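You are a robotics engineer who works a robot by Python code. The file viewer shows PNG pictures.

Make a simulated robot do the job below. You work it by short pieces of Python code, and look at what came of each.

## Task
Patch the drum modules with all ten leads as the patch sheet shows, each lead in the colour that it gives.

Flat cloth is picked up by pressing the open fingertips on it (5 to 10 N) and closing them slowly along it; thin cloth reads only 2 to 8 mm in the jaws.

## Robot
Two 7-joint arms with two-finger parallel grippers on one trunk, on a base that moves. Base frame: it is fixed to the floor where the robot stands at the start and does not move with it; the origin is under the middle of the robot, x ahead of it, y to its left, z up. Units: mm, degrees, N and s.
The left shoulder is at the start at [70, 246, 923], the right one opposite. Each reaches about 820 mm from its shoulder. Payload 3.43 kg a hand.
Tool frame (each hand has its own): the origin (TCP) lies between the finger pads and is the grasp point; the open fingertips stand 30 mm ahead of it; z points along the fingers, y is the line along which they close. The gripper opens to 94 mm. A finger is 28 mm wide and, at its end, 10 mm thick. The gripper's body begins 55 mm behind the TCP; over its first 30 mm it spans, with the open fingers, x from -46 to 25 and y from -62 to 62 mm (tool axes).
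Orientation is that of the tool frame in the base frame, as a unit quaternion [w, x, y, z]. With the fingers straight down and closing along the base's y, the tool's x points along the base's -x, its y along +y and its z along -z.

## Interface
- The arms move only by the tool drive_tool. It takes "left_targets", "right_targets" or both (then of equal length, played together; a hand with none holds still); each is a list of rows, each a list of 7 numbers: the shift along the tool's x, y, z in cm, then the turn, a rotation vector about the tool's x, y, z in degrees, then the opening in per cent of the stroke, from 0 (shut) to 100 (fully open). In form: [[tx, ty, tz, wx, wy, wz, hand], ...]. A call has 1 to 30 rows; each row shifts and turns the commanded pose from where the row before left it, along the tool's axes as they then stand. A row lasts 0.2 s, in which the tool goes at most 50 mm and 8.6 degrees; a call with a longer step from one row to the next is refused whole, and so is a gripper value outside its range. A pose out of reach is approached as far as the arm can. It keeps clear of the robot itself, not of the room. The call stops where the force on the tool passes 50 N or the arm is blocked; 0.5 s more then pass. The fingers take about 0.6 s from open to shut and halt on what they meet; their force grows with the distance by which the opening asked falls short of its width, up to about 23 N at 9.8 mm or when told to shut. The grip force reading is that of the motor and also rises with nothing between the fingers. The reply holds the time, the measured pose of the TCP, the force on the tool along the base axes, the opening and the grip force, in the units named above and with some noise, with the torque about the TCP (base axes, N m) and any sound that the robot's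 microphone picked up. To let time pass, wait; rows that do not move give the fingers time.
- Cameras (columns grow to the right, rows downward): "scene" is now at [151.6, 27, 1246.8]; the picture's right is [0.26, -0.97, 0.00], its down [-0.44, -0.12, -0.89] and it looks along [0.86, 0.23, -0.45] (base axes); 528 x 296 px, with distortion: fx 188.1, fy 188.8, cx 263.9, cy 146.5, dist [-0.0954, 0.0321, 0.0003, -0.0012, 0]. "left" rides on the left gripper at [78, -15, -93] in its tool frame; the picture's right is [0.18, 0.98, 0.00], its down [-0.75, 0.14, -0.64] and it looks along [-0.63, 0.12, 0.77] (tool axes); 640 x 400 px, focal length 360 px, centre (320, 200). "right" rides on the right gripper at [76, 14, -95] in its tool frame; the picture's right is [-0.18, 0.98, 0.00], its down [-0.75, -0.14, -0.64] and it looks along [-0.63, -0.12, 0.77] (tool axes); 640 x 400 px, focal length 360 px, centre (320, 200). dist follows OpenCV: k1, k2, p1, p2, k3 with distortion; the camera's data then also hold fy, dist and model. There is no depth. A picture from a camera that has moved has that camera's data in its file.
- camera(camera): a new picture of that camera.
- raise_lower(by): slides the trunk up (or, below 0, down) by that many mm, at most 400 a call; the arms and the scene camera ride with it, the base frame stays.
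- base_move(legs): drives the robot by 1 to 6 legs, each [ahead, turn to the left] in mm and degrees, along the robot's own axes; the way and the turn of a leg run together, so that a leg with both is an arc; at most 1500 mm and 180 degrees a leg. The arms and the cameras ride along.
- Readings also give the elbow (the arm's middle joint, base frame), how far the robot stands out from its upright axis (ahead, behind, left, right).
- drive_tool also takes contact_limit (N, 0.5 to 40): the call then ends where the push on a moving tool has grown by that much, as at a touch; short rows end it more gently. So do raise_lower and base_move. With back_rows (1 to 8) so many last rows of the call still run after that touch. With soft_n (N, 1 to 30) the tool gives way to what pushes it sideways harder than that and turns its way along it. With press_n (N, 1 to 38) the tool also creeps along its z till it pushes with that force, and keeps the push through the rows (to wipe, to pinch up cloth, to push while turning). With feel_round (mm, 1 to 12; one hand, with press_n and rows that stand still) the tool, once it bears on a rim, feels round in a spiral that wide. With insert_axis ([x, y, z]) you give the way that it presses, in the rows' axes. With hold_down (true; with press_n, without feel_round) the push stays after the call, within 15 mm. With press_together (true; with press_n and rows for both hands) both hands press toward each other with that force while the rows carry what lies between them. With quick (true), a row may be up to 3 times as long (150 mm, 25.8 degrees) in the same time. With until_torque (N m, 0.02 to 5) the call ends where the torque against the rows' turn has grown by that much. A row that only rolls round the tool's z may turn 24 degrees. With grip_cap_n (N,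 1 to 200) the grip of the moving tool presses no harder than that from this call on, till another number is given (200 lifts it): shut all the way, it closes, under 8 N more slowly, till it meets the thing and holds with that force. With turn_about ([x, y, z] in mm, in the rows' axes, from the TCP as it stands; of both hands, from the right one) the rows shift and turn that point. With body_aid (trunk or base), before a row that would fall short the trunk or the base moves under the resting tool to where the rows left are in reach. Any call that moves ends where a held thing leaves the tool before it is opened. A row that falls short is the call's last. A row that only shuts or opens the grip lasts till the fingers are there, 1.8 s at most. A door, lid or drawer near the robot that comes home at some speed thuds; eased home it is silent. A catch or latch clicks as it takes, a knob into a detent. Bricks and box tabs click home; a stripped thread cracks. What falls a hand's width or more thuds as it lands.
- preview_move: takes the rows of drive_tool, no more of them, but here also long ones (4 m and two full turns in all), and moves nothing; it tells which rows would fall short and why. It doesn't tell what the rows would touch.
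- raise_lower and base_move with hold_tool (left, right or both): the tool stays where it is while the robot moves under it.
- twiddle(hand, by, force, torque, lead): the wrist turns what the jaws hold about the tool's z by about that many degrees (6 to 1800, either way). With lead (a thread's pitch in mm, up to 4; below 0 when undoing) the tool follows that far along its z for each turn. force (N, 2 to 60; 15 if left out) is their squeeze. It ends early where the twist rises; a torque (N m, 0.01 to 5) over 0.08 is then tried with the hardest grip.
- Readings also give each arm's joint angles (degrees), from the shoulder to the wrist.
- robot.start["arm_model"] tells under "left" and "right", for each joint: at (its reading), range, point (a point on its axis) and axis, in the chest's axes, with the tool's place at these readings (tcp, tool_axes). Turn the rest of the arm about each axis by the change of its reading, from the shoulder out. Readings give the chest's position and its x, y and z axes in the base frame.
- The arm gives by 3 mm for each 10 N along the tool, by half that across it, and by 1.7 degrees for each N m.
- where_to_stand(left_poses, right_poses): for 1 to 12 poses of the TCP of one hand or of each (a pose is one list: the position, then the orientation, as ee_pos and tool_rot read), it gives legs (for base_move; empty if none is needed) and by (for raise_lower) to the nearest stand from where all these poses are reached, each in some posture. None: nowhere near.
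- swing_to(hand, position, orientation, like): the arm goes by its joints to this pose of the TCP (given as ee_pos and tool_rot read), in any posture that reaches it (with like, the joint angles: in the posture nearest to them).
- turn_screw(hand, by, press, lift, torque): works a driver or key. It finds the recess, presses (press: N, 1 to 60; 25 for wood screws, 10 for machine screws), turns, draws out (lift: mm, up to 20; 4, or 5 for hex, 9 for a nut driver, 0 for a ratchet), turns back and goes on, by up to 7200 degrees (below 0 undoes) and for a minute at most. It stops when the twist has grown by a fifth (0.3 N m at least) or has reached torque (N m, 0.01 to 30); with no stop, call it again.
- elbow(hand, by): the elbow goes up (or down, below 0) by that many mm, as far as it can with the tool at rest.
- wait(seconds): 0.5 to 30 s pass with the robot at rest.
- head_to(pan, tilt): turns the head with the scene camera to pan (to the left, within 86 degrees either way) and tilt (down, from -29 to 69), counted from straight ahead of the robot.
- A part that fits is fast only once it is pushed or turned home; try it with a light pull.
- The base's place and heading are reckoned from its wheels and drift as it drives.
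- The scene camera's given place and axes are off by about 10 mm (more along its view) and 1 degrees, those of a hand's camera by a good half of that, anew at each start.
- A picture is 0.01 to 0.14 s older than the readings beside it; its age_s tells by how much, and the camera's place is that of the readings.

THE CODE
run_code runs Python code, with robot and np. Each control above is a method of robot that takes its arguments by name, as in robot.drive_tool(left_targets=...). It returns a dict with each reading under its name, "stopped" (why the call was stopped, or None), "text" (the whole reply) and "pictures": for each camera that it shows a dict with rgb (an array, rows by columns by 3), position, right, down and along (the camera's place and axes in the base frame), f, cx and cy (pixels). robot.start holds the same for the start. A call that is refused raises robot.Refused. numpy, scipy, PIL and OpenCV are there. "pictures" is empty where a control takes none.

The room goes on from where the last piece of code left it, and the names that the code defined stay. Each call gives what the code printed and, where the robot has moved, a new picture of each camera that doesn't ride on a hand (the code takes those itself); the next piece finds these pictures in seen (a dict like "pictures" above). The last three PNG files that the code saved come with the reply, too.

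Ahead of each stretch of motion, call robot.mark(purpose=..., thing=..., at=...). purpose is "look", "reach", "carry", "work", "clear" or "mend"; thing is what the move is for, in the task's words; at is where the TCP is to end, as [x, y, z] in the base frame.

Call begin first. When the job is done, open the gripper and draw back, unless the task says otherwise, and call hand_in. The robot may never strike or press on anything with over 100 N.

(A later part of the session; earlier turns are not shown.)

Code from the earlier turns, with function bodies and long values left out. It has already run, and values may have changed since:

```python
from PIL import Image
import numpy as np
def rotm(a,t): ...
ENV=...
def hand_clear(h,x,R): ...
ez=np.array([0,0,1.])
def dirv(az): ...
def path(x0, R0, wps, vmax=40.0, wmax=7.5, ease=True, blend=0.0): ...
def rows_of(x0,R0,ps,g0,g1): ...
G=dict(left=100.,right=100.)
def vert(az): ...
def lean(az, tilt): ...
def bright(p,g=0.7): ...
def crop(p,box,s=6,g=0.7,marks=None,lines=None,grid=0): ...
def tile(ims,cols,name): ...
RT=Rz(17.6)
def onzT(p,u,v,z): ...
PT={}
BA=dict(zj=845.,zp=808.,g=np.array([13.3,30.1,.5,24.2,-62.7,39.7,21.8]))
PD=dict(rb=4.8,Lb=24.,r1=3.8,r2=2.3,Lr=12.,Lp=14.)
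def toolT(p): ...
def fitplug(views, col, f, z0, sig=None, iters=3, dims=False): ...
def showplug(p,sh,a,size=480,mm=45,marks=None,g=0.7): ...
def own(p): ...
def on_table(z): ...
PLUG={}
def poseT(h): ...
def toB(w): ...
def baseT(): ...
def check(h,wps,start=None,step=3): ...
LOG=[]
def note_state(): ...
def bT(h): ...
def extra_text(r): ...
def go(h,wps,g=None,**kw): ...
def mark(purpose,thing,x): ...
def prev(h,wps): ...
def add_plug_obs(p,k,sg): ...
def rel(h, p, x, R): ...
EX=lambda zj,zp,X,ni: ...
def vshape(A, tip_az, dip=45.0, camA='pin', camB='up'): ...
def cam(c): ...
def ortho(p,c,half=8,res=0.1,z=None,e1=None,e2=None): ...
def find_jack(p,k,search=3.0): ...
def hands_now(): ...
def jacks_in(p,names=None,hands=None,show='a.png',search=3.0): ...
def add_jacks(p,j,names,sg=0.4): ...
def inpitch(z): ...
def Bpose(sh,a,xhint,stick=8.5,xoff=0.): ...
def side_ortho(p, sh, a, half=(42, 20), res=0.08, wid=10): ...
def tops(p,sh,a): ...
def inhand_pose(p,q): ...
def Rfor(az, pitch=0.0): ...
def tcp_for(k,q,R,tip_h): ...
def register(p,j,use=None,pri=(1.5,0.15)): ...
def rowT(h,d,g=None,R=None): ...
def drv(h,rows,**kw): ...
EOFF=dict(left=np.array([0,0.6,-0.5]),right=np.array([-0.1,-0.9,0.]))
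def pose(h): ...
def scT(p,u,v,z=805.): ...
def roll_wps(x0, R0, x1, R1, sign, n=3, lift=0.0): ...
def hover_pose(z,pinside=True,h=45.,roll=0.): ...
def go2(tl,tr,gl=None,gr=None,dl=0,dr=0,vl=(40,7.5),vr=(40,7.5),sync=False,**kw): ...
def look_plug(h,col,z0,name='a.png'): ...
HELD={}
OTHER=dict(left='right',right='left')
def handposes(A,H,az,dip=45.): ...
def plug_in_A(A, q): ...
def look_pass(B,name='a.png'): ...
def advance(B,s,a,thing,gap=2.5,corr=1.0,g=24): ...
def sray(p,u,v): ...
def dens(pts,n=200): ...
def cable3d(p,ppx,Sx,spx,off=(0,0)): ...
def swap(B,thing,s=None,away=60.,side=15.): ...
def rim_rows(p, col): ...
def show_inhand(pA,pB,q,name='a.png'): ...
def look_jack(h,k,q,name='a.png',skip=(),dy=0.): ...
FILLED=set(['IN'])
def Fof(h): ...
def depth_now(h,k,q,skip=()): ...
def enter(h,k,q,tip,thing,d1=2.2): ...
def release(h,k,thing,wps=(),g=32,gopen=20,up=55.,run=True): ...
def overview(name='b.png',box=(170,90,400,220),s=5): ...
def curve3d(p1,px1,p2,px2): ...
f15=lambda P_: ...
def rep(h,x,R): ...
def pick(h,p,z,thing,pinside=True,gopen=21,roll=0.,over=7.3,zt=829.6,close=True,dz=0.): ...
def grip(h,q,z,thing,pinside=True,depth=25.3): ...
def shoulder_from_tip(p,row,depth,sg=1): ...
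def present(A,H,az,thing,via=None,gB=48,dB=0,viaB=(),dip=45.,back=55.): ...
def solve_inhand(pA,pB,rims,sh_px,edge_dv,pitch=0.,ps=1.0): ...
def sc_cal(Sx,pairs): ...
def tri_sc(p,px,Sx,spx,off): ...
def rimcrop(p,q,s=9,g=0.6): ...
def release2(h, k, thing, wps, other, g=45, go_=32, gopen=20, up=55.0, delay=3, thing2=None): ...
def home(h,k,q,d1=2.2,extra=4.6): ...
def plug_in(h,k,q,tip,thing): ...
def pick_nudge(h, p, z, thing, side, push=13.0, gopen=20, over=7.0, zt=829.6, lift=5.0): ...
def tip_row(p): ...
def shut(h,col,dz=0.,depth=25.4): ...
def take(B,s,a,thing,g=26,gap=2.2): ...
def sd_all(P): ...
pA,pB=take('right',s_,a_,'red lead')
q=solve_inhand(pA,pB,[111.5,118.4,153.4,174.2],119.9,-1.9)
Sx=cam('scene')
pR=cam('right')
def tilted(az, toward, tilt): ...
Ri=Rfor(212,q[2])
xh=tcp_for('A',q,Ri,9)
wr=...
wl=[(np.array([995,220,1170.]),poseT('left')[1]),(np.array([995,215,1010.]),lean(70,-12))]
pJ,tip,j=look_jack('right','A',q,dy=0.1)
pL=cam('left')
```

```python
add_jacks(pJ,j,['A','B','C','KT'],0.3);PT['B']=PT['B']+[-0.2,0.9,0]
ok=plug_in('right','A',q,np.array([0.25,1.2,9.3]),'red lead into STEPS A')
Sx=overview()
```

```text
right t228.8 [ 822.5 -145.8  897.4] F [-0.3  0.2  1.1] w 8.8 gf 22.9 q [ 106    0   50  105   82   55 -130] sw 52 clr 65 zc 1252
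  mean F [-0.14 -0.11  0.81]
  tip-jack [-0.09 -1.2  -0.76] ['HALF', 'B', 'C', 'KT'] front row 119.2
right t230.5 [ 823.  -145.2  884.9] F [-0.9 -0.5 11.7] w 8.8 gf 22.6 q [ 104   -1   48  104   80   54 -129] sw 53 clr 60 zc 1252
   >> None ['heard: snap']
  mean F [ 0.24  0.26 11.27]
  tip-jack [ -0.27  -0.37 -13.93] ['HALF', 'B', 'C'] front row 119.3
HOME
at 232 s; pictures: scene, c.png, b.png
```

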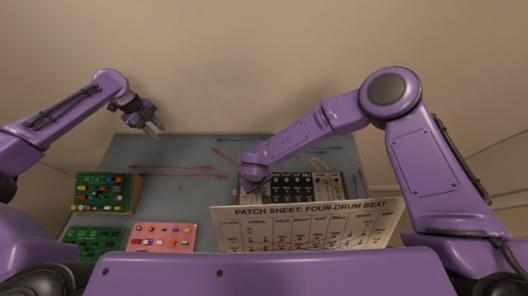

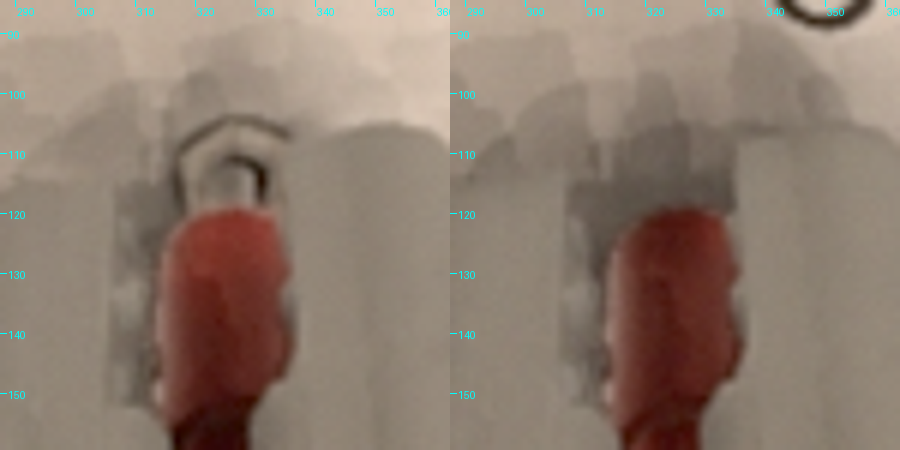

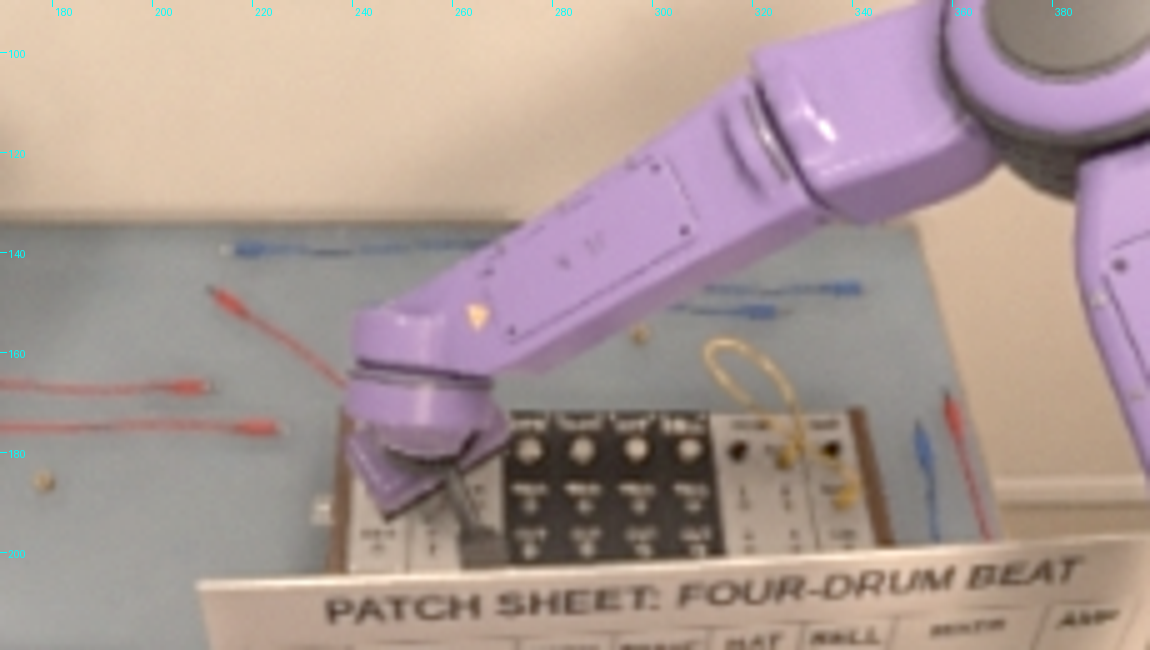

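```python
import inspect
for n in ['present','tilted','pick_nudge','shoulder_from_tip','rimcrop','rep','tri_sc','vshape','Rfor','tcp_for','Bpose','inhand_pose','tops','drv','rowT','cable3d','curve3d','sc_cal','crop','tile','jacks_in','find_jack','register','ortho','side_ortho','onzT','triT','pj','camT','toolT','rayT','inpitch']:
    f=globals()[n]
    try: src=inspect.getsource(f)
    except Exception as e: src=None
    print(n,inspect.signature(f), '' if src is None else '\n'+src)
print(PT);print(PLUG if len(str(PLUG))<3000 else list(PLUG));print(HELD,FILLED,G,PD,BA.keys())
bT('left');bT('right')
ps=cam('scene');crop(ps,(100,60,500,290),3.6,grid=20).save('b.png')
pl=cam('left');pr=cam('right');tile([Image.fromarray(bright(pl)),Image.fromarray(bright(pr))],2,'a.png')
```

```text
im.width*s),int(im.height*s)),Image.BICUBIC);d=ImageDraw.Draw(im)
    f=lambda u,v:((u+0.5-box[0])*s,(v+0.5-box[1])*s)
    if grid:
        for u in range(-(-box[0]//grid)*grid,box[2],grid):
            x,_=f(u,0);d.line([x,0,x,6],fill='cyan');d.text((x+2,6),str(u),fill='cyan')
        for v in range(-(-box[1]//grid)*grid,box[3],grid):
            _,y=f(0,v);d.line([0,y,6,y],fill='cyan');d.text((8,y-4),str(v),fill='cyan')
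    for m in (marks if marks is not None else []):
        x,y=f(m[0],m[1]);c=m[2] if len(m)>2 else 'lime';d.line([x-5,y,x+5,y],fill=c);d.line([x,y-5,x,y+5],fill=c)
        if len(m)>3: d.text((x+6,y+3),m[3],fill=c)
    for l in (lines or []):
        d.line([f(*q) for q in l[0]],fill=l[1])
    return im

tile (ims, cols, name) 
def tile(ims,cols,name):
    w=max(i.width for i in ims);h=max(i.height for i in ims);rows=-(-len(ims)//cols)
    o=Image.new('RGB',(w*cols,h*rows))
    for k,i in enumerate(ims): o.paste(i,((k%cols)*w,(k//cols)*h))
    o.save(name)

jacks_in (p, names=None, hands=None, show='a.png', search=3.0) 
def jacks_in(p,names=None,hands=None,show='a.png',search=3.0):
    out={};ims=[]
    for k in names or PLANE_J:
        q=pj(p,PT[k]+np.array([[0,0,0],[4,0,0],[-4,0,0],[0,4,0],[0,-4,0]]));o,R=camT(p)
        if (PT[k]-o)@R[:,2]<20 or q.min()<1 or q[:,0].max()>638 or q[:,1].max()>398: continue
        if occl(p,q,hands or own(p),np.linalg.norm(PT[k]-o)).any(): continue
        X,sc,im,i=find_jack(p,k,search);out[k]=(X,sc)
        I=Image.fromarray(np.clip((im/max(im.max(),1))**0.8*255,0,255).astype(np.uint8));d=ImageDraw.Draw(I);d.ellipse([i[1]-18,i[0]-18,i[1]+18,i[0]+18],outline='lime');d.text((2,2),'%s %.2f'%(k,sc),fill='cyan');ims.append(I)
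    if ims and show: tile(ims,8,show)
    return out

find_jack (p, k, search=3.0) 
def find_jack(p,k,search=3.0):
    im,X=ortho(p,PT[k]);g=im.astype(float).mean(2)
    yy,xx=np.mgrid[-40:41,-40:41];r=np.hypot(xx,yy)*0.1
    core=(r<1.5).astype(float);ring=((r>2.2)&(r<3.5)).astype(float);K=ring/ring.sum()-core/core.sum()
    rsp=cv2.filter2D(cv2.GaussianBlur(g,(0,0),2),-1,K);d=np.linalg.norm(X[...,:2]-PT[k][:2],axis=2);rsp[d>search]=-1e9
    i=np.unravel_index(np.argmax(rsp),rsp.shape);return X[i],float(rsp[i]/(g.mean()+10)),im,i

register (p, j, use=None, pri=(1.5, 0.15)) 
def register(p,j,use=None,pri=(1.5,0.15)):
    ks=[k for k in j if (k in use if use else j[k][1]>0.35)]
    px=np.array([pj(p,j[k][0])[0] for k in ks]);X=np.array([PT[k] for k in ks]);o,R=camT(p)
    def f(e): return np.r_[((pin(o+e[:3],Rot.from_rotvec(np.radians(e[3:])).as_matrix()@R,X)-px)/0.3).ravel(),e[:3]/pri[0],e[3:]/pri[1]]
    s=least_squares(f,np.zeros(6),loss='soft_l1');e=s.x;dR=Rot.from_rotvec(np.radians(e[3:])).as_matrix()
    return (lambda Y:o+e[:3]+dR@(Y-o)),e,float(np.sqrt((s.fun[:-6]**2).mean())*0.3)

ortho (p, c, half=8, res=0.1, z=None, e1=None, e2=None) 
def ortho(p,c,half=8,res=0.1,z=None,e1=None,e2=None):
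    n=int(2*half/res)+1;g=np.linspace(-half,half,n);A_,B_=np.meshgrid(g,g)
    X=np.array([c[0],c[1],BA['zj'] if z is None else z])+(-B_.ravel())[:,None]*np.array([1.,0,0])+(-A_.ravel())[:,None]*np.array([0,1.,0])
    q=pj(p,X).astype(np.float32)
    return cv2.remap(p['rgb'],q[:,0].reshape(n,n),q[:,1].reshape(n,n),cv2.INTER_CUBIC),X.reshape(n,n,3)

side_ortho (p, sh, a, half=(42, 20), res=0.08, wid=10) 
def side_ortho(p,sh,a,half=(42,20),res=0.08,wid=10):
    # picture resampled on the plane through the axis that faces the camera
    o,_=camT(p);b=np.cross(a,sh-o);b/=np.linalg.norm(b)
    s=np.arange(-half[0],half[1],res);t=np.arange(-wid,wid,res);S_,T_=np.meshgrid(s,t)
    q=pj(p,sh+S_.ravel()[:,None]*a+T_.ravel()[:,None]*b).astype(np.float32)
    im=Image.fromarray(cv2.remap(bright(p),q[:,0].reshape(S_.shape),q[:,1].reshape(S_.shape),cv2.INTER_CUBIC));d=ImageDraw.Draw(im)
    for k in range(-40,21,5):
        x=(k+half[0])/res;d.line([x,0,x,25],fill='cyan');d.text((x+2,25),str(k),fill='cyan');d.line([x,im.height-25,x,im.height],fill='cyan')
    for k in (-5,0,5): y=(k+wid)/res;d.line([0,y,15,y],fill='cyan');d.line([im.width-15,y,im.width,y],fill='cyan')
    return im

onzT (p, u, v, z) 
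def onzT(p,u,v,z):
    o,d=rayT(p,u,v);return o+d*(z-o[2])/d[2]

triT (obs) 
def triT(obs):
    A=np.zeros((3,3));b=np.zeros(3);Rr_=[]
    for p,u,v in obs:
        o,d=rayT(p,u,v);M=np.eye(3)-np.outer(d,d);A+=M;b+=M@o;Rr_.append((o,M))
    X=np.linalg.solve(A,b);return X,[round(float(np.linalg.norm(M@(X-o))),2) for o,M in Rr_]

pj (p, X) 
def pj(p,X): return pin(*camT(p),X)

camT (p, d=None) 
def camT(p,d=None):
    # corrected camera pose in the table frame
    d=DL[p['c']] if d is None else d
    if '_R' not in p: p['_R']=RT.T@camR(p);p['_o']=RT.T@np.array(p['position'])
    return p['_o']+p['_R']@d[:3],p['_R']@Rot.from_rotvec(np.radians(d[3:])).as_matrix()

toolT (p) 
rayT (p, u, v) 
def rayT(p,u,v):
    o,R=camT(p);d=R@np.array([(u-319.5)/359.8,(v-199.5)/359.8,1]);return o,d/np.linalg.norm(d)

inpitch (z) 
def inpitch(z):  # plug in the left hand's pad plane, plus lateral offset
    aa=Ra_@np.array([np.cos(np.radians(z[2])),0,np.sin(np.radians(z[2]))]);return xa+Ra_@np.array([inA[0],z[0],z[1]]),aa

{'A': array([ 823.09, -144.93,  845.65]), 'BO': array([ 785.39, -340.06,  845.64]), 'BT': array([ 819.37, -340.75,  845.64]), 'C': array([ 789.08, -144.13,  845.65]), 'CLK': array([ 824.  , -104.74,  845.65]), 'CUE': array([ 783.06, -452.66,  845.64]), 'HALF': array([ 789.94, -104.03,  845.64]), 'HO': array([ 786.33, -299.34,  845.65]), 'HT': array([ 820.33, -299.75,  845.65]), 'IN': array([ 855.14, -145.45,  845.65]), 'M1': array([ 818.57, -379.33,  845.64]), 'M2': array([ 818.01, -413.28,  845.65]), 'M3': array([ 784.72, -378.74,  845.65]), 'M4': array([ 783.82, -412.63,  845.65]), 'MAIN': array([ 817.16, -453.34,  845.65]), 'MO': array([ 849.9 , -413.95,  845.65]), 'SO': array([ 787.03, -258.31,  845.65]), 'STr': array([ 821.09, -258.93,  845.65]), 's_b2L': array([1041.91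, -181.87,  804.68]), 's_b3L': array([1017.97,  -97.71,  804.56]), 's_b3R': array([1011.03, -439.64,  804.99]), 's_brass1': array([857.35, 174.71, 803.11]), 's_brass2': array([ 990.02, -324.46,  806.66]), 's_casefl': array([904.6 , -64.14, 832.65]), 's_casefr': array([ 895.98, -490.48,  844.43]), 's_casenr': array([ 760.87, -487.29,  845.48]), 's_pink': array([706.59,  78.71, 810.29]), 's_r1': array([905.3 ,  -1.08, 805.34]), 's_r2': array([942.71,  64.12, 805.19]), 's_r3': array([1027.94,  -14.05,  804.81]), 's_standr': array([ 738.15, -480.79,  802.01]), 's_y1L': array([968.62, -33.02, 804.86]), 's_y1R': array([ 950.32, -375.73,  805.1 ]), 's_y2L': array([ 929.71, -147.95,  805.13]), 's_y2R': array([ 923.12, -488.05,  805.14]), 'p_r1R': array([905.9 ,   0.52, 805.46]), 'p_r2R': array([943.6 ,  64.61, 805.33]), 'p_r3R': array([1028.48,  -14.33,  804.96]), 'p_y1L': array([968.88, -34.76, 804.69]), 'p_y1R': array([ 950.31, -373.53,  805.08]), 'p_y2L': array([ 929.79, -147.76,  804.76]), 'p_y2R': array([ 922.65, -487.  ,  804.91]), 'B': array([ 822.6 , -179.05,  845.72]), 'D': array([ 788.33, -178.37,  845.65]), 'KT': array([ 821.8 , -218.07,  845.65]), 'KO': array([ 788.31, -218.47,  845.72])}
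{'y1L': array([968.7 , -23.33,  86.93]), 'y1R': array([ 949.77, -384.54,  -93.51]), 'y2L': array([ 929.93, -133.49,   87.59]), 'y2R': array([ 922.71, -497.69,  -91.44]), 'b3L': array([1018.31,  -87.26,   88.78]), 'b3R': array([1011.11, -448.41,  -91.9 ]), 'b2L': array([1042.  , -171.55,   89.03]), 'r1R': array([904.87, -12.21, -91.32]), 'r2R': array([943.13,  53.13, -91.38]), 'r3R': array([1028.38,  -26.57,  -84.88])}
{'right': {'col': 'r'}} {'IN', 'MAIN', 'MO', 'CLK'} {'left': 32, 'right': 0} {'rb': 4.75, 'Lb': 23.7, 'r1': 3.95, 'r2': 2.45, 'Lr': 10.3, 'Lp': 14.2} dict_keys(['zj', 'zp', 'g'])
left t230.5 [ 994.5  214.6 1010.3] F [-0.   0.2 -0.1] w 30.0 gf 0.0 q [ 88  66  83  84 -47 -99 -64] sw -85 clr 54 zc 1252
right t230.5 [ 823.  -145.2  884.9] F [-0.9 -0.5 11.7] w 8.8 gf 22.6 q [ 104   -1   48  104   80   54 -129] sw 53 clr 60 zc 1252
at 238 s; pictures: b.png, a.png
```

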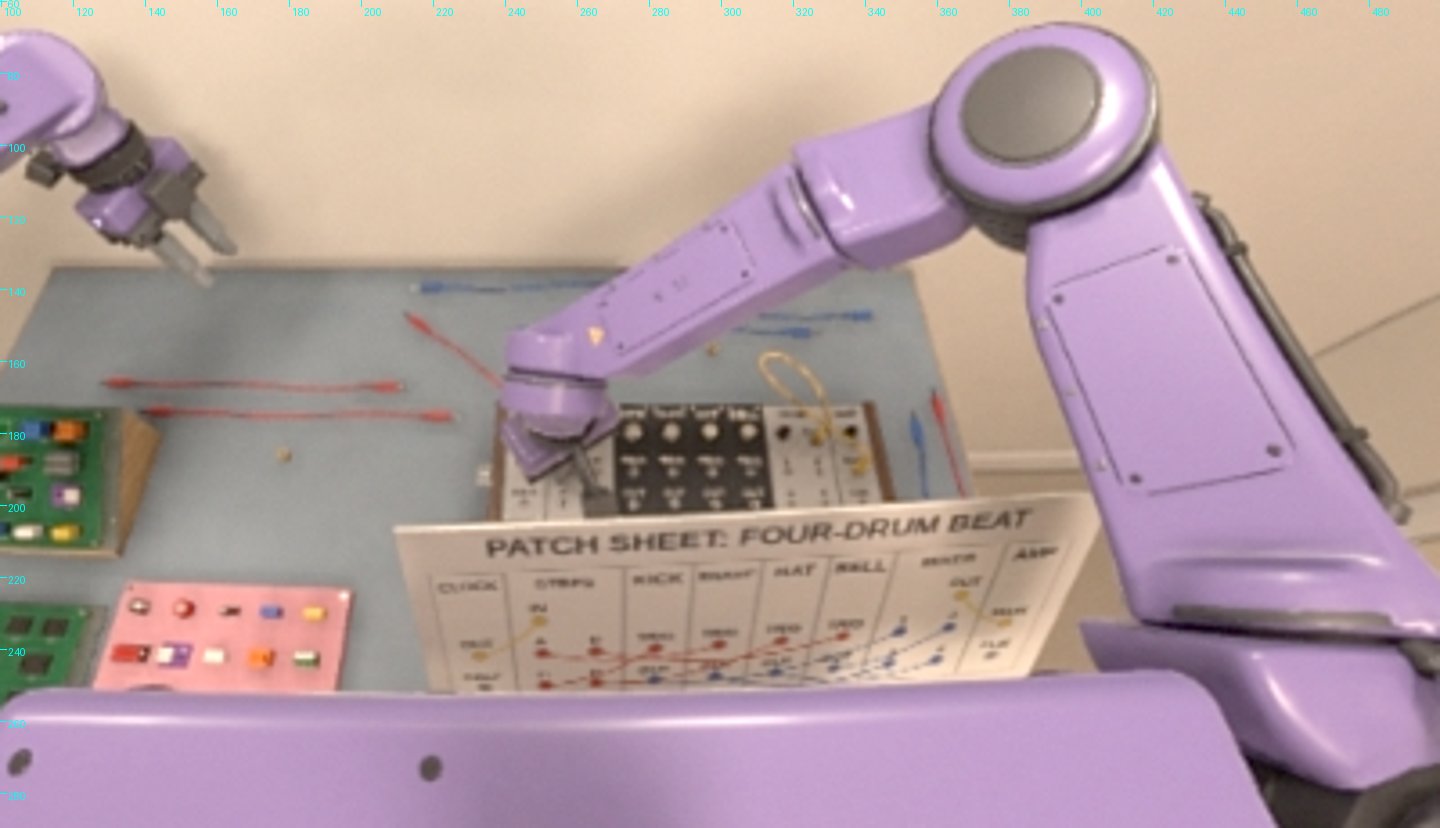

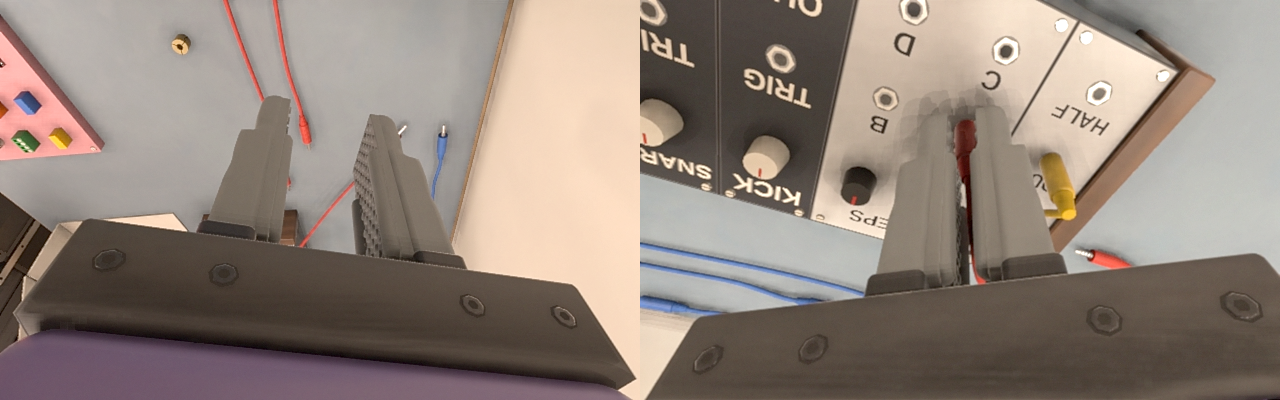

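```python
b,zc=baseT()
tile([crop(ps,(195,130,255,180),12,grid=10),crop(pl,(340,100,460,200),6,grid=10)],2,'a.png')
print(scT(ps,216,149),scT(ps,212.3,146.2),scT(ps,219.5,152),scT(ps,218.5,139.3))
print(onzT(pl,404.5,127,804.8),onzT(pl,399,135,804.8),onzT(pl,352,186,802),onzT(pl,443,127,804.8),onzT(pl,443,137,804.8))
```

```text
[1032.03   41.56  805.  ] [1046.89   60.6   805.  ] [1016.43   23.71  805.  ] [1084.63   36.95  805.  ]
[1044.46   57.89  804.8 ] [1039.02   47.84  804.8 ] [982.64 -30.83 802.  ] [1082.62   53.08  804.8 ] [1083.91   39.53  804.8 ]
at 238 s; pictures: a.png
```

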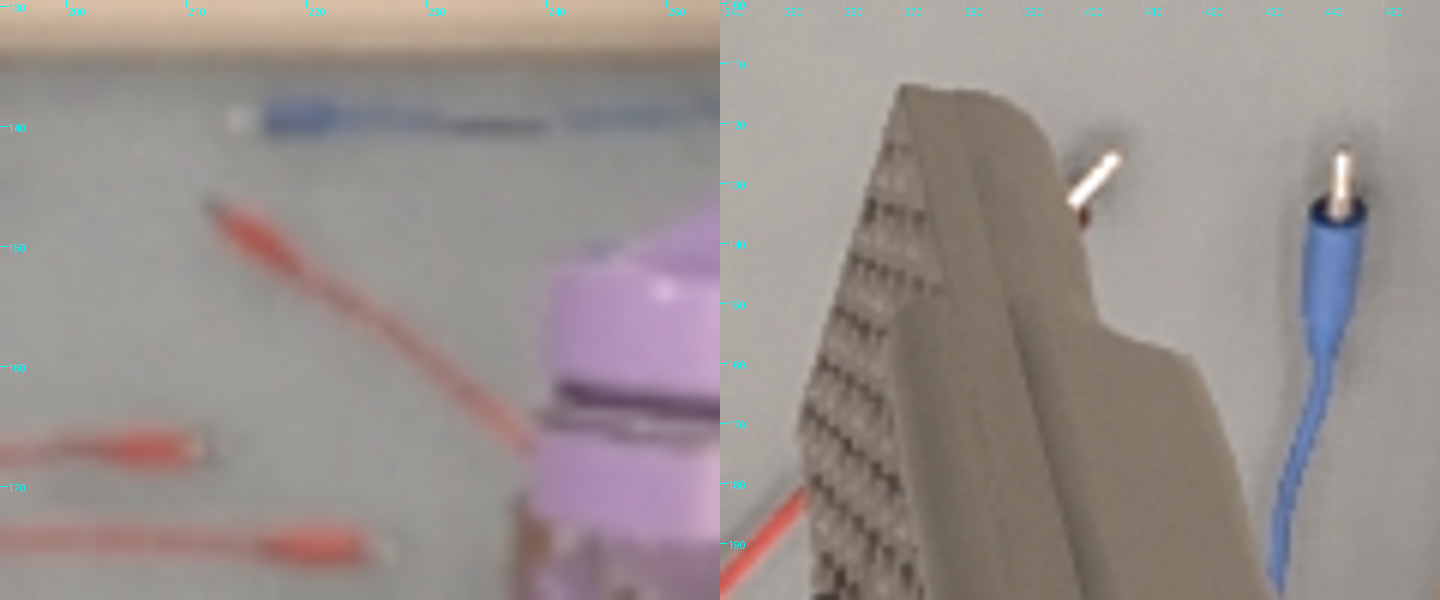

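```python
ENV['wall']=((1120,-2000,0),(1300,2000,2500))
print(onzT(pl,455,243,800),onzT(pl,505,30,800))
z0=[1038,47,55]
for roll in (0,-5,-8):
    xh,Rh=hover_pose(z0,h=50,roll=roll);x0_,_=hover_pose(z0,h=0,roll=roll)
    print(roll,np.round(xh),hand_clear('left',xh,Rh),hand_clear('left',x0_,Rh),rep('left',xh,Rh),rep('left',x0_,Rh))
def chord(k,H,az,dip=45.):
    a=vshape('left',az,dip)[0];return float(np.linalg.norm(np.array(H)-34*a-(PT[k]+[0,0,34])))
HELD_t=dict(s=np.array([-6.5,0,25.3]),sg=1,col='r')
def hp(A,H,az,dip=45.):
    a,n,RA,RB=vshape(A,az,dip);return a,(np.array(H,float)-RA@HELD_t['s'],RA),(np.array(H,float)-a*39,RB)
for H,az in (((945,45,1020),60),((955,30,1030),55),((960,40,1010),60),((950,20,1050),60)):
    a,(xA,RA),(xB,RB)=hp('left',H,az)
    print(H,az,round(chord('A',H,az)),rep('left',xA,RA),round(hand_clear('left',xA,RA)),'|',rep('right',xB,RB),rep('right',xB-55*a,RB),rep('right',xB-100*a,RB),round(hand_clear('right',xB-100*a,RB)))
for l in LOG[-40:]:
    print(l[0],np.round(l[1]),np.round(l[2][:,2],2),round(np.degrees(np.arctan2(l[2][1,0],l[2][0,0]))),round(l[3])) if abs(l[2][2,2])<0.9 else None
```

```text
[1122.92 -179.91  800.  ] [1122.78  144.82  800.  ]
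0 [1042.   52.  880.] 16.27175316371813 16.27175316371813 -119..24 c23 -119..24 c23
-5 [1036.   56.  880.] 26.321691708697927 22.752001466534466 -119..24 c42 -119..24 c38
-8 [1033.   58.  879.] 32.47257079726273 26.772374289188974 -119..24 c53 -119..24 c47
(945, 45, 1020) 60 260 -119..42 c41 35 | 24..90 c105 12..96 c109 0..96 c112 103
(955, 30, 1030) 55 262 -119..42 c20 13 | 18..96 c109 6..96 c109 0..96 c113 102
(960, 40, 1010) 60 258 -119..42 c26 20 | 24..90 c102 12..96 c115 0..96 c116 112
(950, 20, 1050) 60 268 -119..36 c36 30 | 12..96 c114 6..96 c116 0..102 c116 111
right [ 887. -399. 1129.] [ 0.26  0.66 -0.71] 68 92
right [ 887. -400. 1129.] [ 0.26  0.65 -0.71] 68 92
right [ 887. -400. 1129.] [ 0.26  0.65 -0.71] 68 92
left [ 950. -212. 1089.] [-0.31 -0.63 -0.71] 64 -93
right [ 912. -293. 1142.] [ 0.31  0.64 -0.71] 64 79
left [ 951. -211. 1088.] [-0.31 -0.63 -0.71] 64 -93
right [ 927. -256. 1100.] [ 0.31  0.64 -0.71] 63 74
left [ 951. -211. 1088.] [-0.31 -0.63 -0.71] 64 -93
right [ 928. -257. 1100.] [ 0.31  0.64 -0.71] 64 74
left [ 973. -163. 1120.] [-0.31 -0.63 -0.71] 64 -92
right [ 928. -257. 1100.] [ 0.31  0.64 -0.71] 64 74
right [ 945.  -56. 1221.] [ 0.06  0.7  -0.71] 85 68
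right [ 945.  -56. 1220.] [ 0.06  0.7  -0.71] 85 69
right [ 945.  -56. 1220.] [ 0.06  0.7  -0.71] 85 69
left [ 989.   68. 1160.] [-0.03 -0.7  -0.71] 87 -91
right [ 985.  -21. 1218.] [ 0.03  0.71 -0.71] 87 71
left [ 989.   70. 1160.] [-0.04 -0.7  -0.71] 87 -92
right [ 989.   18. 1173.] [ 0.04  0.71 -0.7 ] 87 71
left [ 989.   68. 1160.] [-0.04 -0.7  -0.71] 87 -92
right [ 987.   18. 1174.] [ 0.04  0.71 -0.7 ] 87 71
left [ 993.  122. 1192.] [-0.04 -0.7  -0.71] 87 -94
right [ 987.   18. 1174.] [ 0.04  0.71 -0.7 ] 87 71
at 238 s; pictures: none, as the robot has not moved
```

```python
H=np.array([945,40,1020.]);azH=62
a,(xA,RA),(xB,RB)=hp('left',H,azH)
xr,Rr=poseT('right')
xh,Rh=hover_pose(z0,h=50,roll=-5)
wR=roll_wps(xr+[0,0,65],Rr,xB-110*a+[0,0,10],RB,-1,n=4,lift=40)
for w in wR: print(np.round(w[0]),rep('right',*w),round(hand_clear('right',*w)))
wL=[(xh+[-12,25,60],Rh),(xh,Rh)]
check('left',wL)
r=release2('right','A','red lead',wR,wL,g=48,up=65,thing2='red lead (second plug)')
pP,zP=look_plug('left','r',z0)
overview()
```

```text
[ 841. -122. 1025.] 6..96 c83 77
[ 859.  -99. 1083.] 0..96 c111 76
[ 877.  -76. 1117.] 0..102 c116 115
[ 896.  -53. 1135.] 0..102 c116 105
0 [ 998.  199. 1002.] hand 49 swivel ik (-114, 120) clear (-114, 120) maxc 56
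3 [1019.  103.  952.] hand 41 swivel ik (-120, 36) clear (-120, 36) maxc 54
6 [1036.   56.  880.] hand 26 swivel ik (-120, 30) clear (-120, 30) maxc 42
left t242.1 [1035.2   54.7  877.6] F [ 0.2 -0.9 -0.1] w 30.0 gf 0.0 q [ 76  42  80  80 -77 -76 -63] sw -83 clr 42 zc 1253
right t242.1 [ 838.  -129.3 1007.8] F [-0.8  0.1 -0.5] w 44.9 gf 0.0 q [ 120    7   57  114   88   55 -173] sw 50 clr 79 zc 1253
   >> None ['right hand out of reach, approached as far as the arm can: row 1 (row 1: joint 7 at its end (1 is at the shoulder); short by 4.0 mm and 7.0 degrees)']
plug [1041.92   43.98   53.09] rms 0.114 moved [ 3.92 -3.02 -1.91]
at 246 s; pictures: scene, a.png, b.png
```

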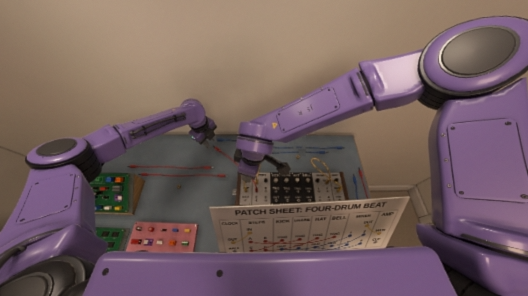

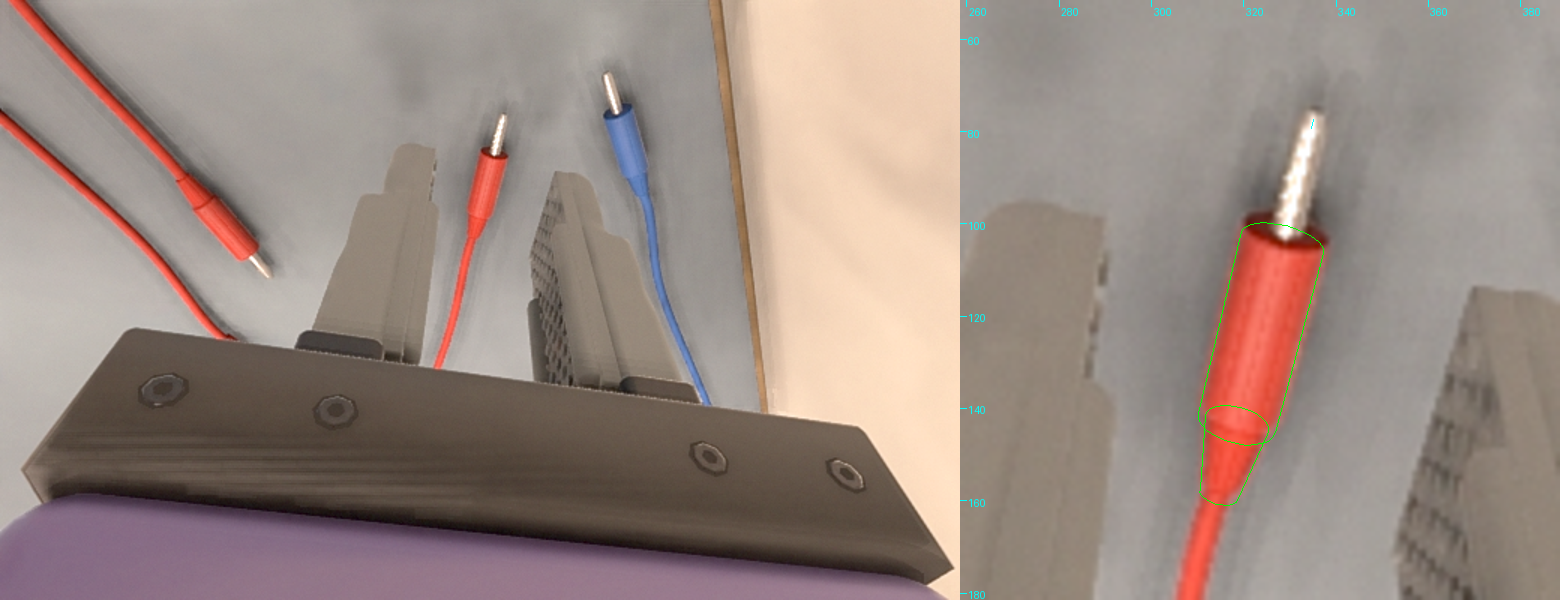

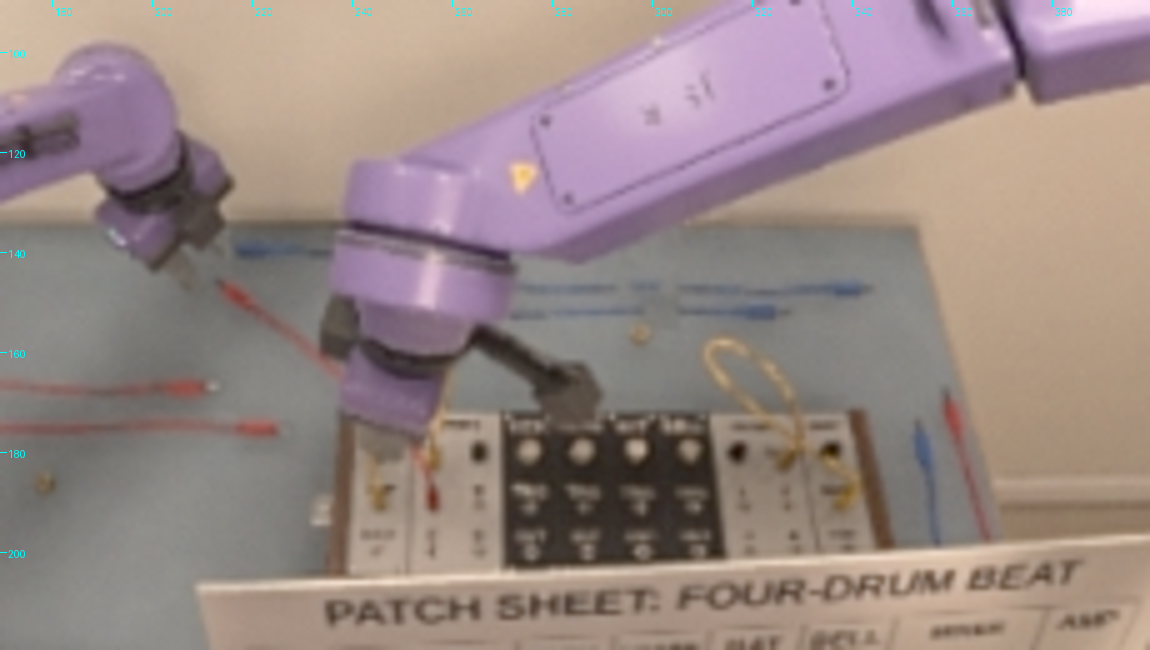

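```python
xr,Rr=poseT('right')
wR=roll_wps(xr,Rr,xB-110*a+[0,0,10],RB,+1,n=4,lift=30)
def okprev(h,wps):
    x0,R0=pose(h);ps_=path(x0,R0,toB(wps));k=max(1,int(np.ceil(len(ps_)/30)))
    rows=rows_of(x0,R0,ps_[k-1::k] if k>1 else ps_,G[h],G[h])
    t=robot.preview_move(**{h+'_targets':rows[:30]})['text'];print(h,'preview:',t);return t
t=okprev('right',wR)
print(min(hand_clear('right',x,R) for x,R,_ in path(xr,Rr,wR)))
```

```text
right preview: every row is in reach
31.762364795111765
at 250 s; pictures: scene
```

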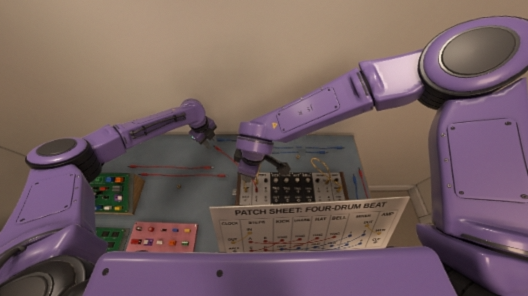

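```python
mark('reach','red lead (second plug)',wR[-1][0]);go('right',wR,g=48)
pP,zP=look_plug('left','r',zP)
zP2=zP+np.r_[dirv(zP[2])[:2]*0.6,0]
c=pick('left',pP,zP2,'red lead',gopen=21,over=7.0,roll=-5,close=False)
```

```text
right t256.5 [ 896.6  -52.4 1135.5] F [-0.6  0.5  0.1] w 44.9 gf 0.1 q [109  22  77 115  60  47  33] sw 72 clr 79 zc 1253
plug [1048.12   39.33   53.09] rms 0.107 moved [ 6.19 -4.65 -0.  ]
left t258.3 [1049.5   48.8  833.6] F [ 0.2 -0.2  0.2] w 20.0 gf 0.1 q [ 71  35  81  69 -79 -71 -70] sw -83 clr 26 zc 1253
NOT CLOSED
at 258 s; pictures: scene, a.png
```

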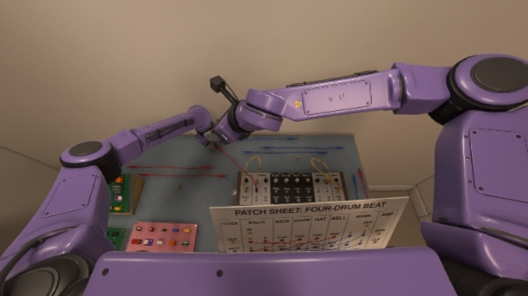

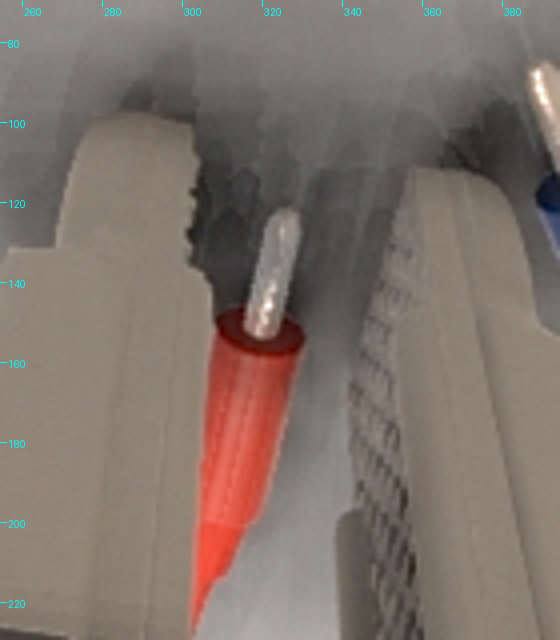

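```python
c=shut('left','r',dz=1.9,depth=25.5)
tile([tip_row(c),crop(c,(255,70,395,230),3.5,grid=20)],2,'a.png')
```

```text
left t258.8 [1049.9   48.9  833.3] F [ 0.5 -0.4  4.5] w 8.7 gf 22.8 q [ 70  35  81  68 -78 -71 -71] sw -83 clr 25 zc 1253
at 259 s; pictures: scene, c.png, a.png
```

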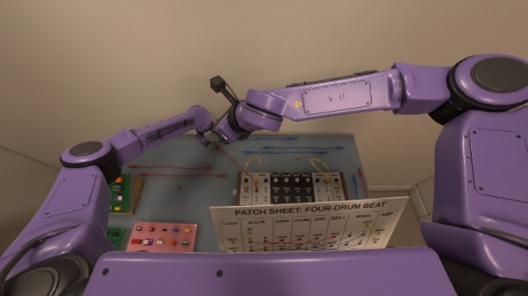

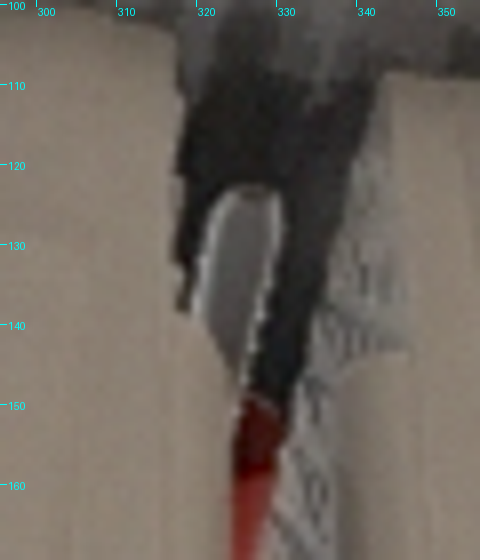

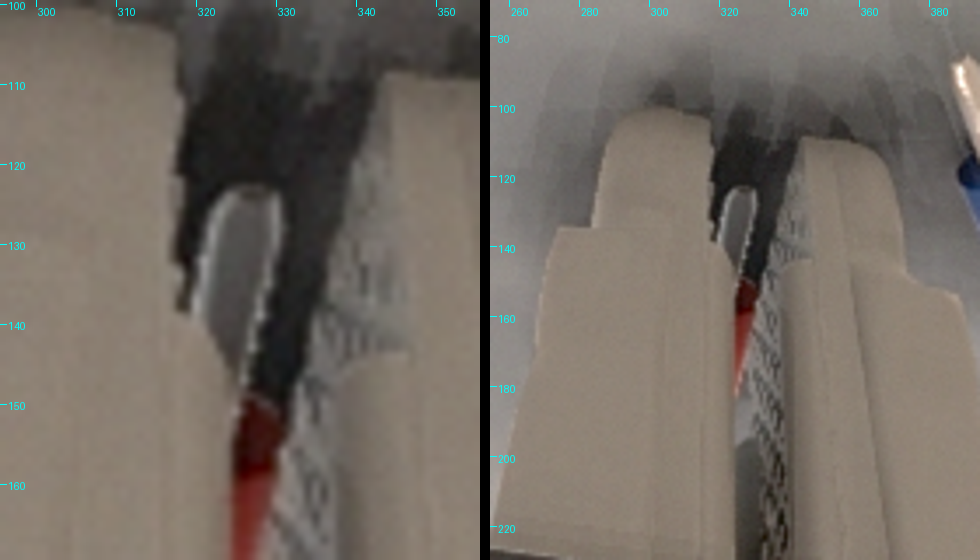

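```python
tile([crop(pP,(380,30,440,130),7,grid=10),crop(c,(370,70,430,170),7,grid=10)],2,'a.png')
print(toolT(pP)[0],toolT(c)[0],pP['tt']@RT,c['tt']@RT)
zb,e=fitplug([(pP,own(pP))],'b',on_table,[1083,39,90],iters=4);print(zb,e)
f3=lambda z:(np.array([z[0],z[1],z[3]]),dirv(z[2]))
print(fitplug([(pP,own(pP)),(c,own(c))],'b',f3,[*zb,804.8],iters=4))
for d in (25.3,26.5,28): print(d,shoulder_from_tip(c,122.6,d))
```

```text
[1036.66   53.8   877.8 ] [1050.29   48.56  834.  ] [1034.15   55.71  877.3 ] [1049.52   49.26  832.6 ]
[1085.17   38.86   90.82] 0.14099460907486308
(array([1083.54,   42.49,   91.1 ,  811.25]), 0.249021347019326)
25.3 -5.314748357361853
26.5 -5.948021750768644
28 -6.7396134925184725
at 259 s; pictures: a.png
```

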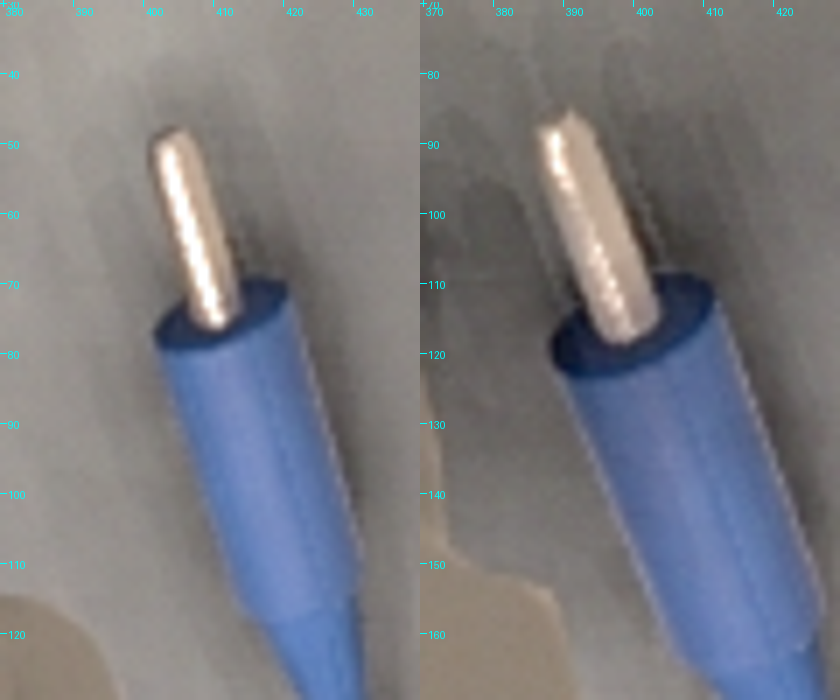

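```python
HELD['left']['s']=np.array([-5.9,0,26.5])
x,R=poseT('left')
print(chord('A',H,azH))
pB,s_,a_=present('left',H,azH,'red lead',via=[(x+[-6,-3,45],R)],dB=4)
```

```text
257.0194957875722
left preview: every row is in reach
right preview: every row is in reach
left t261.1 [ 958.6   60.4 1033.3] F [-0.  -0.1  0.3] w 8.7 gf 22.3 q [  81   58   89   85  -17 -102  -66] sw -87 clr 41 zc 1251
right t261.1 [ 914.5  -17.3 1086.2] F [ 0.2 -0.9 -0.8] w 44.9 gf 0.0 q [103  14  74 106  55  43  36] sw 73 clr 62 zc 1251
offset [-0.11  1.96] rms 0.085 in taker [-2.04  2.25 95.78] [-0.01  0.    1.  ]
at 261 s; pictures: scene, a.png
```

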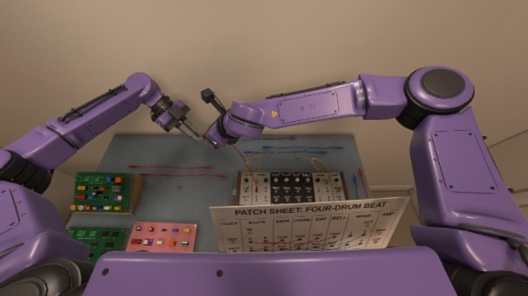

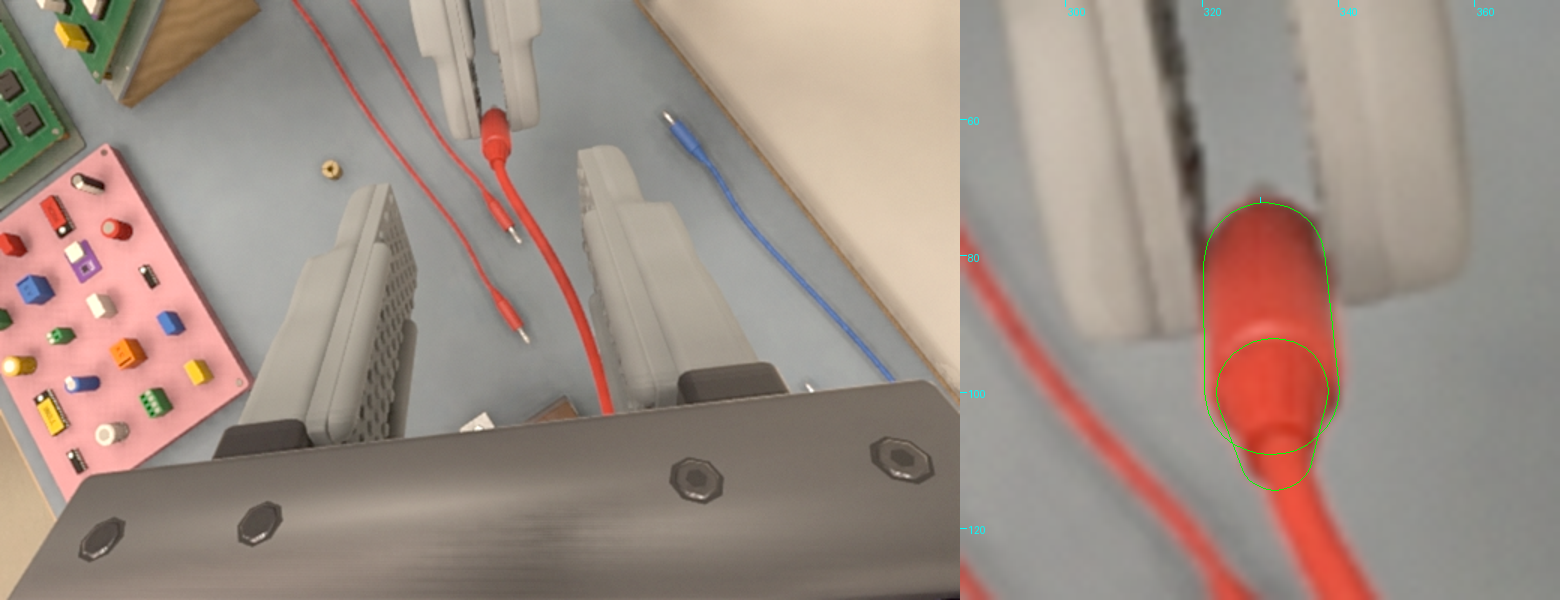

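```python
def refit_pass(B,p,name='a.png',sig=(5,5,8)):
    A=OTHER[B];col=HELD[A]['col'];xt,Rt=toolT(p);xf,_=poseT(B);dd=xt-xf
    def f(q):
        s,a=plug_in_A(A,q);return s+dd+(EOFF[A]-EOFF[B]),a
    q,e=fitplug([(p,own(p))],col,f,[0,1,0],iters=4,sig=sig);s,a=f(q)
    print('offset',q,'rms',round(e,3),'in taker',Rt.T@(s-xt),Rt.T@a)
    showplug(p,s,a,size=700,mm=20).save(name);return q,s-dd,a
q3,s3,a3=refit_pass('right',pB)
```

```text
offset [-0.08  2.17  2.2 ] rms 0.072 in taker [-2.26  2.28 95.77] [-0.04  0.    1.  ]
at 261 s; pictures: a.png
```

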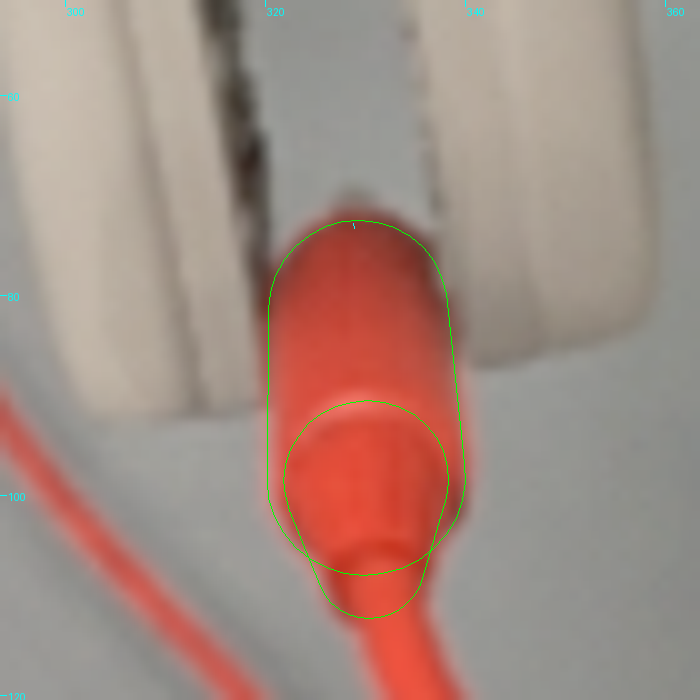

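```python
pA,pB=take('right',s_,a_,'red lead')
```

```text
right t262.4 [ 935.2   14.7 1044.2] F [0.9 0.8 0.9] w 24.8 gf 0.1 q [97  6 72 95 54 41 35] sw 74 clr 47 zc 1251
offset [0.19 2.53] rms 0.124 in taker [ 0.54 -1.13 40.26] [ 0.01 -0.01  1.  ]
right t263.0 [ 933.9   16.2 1044.3] F [ 0.6 -1.9  0.5] w 8.6 gf 22.7 q [97  6 72 95 53 41 35] sw 74 clr 47 zc 1251
left t265.0 [ 981.8  105.9 1064.2] F [ 0.2 -0.4 -0.6] w 29.9 gf 0.0 q [  85   57   89   75   -9 -114  -64] sw -88 clr 17 zc 1249
right t265.0 [ 933.8   16.4 1044.3] F [0.7 0.1 0. ] w 8.6 gf 23.3 q [97  6 72 95 54 41 35] sw 74 clr 46 zc 1249
(np.float64(117.99247443983306), 326)
A finger marks [[297.85981833956856, 141.65777587258887], [329.93905197165594, 147.17194677595683], [300.1946366256812, 118.32081802897325], [329.10641187144927, 123.51816987510071]] A shoulder [317.77 115.75] B rims [112.19 119.41 153.16 173.07]
at 265 s; pictures: scene, b.png, a.png
```

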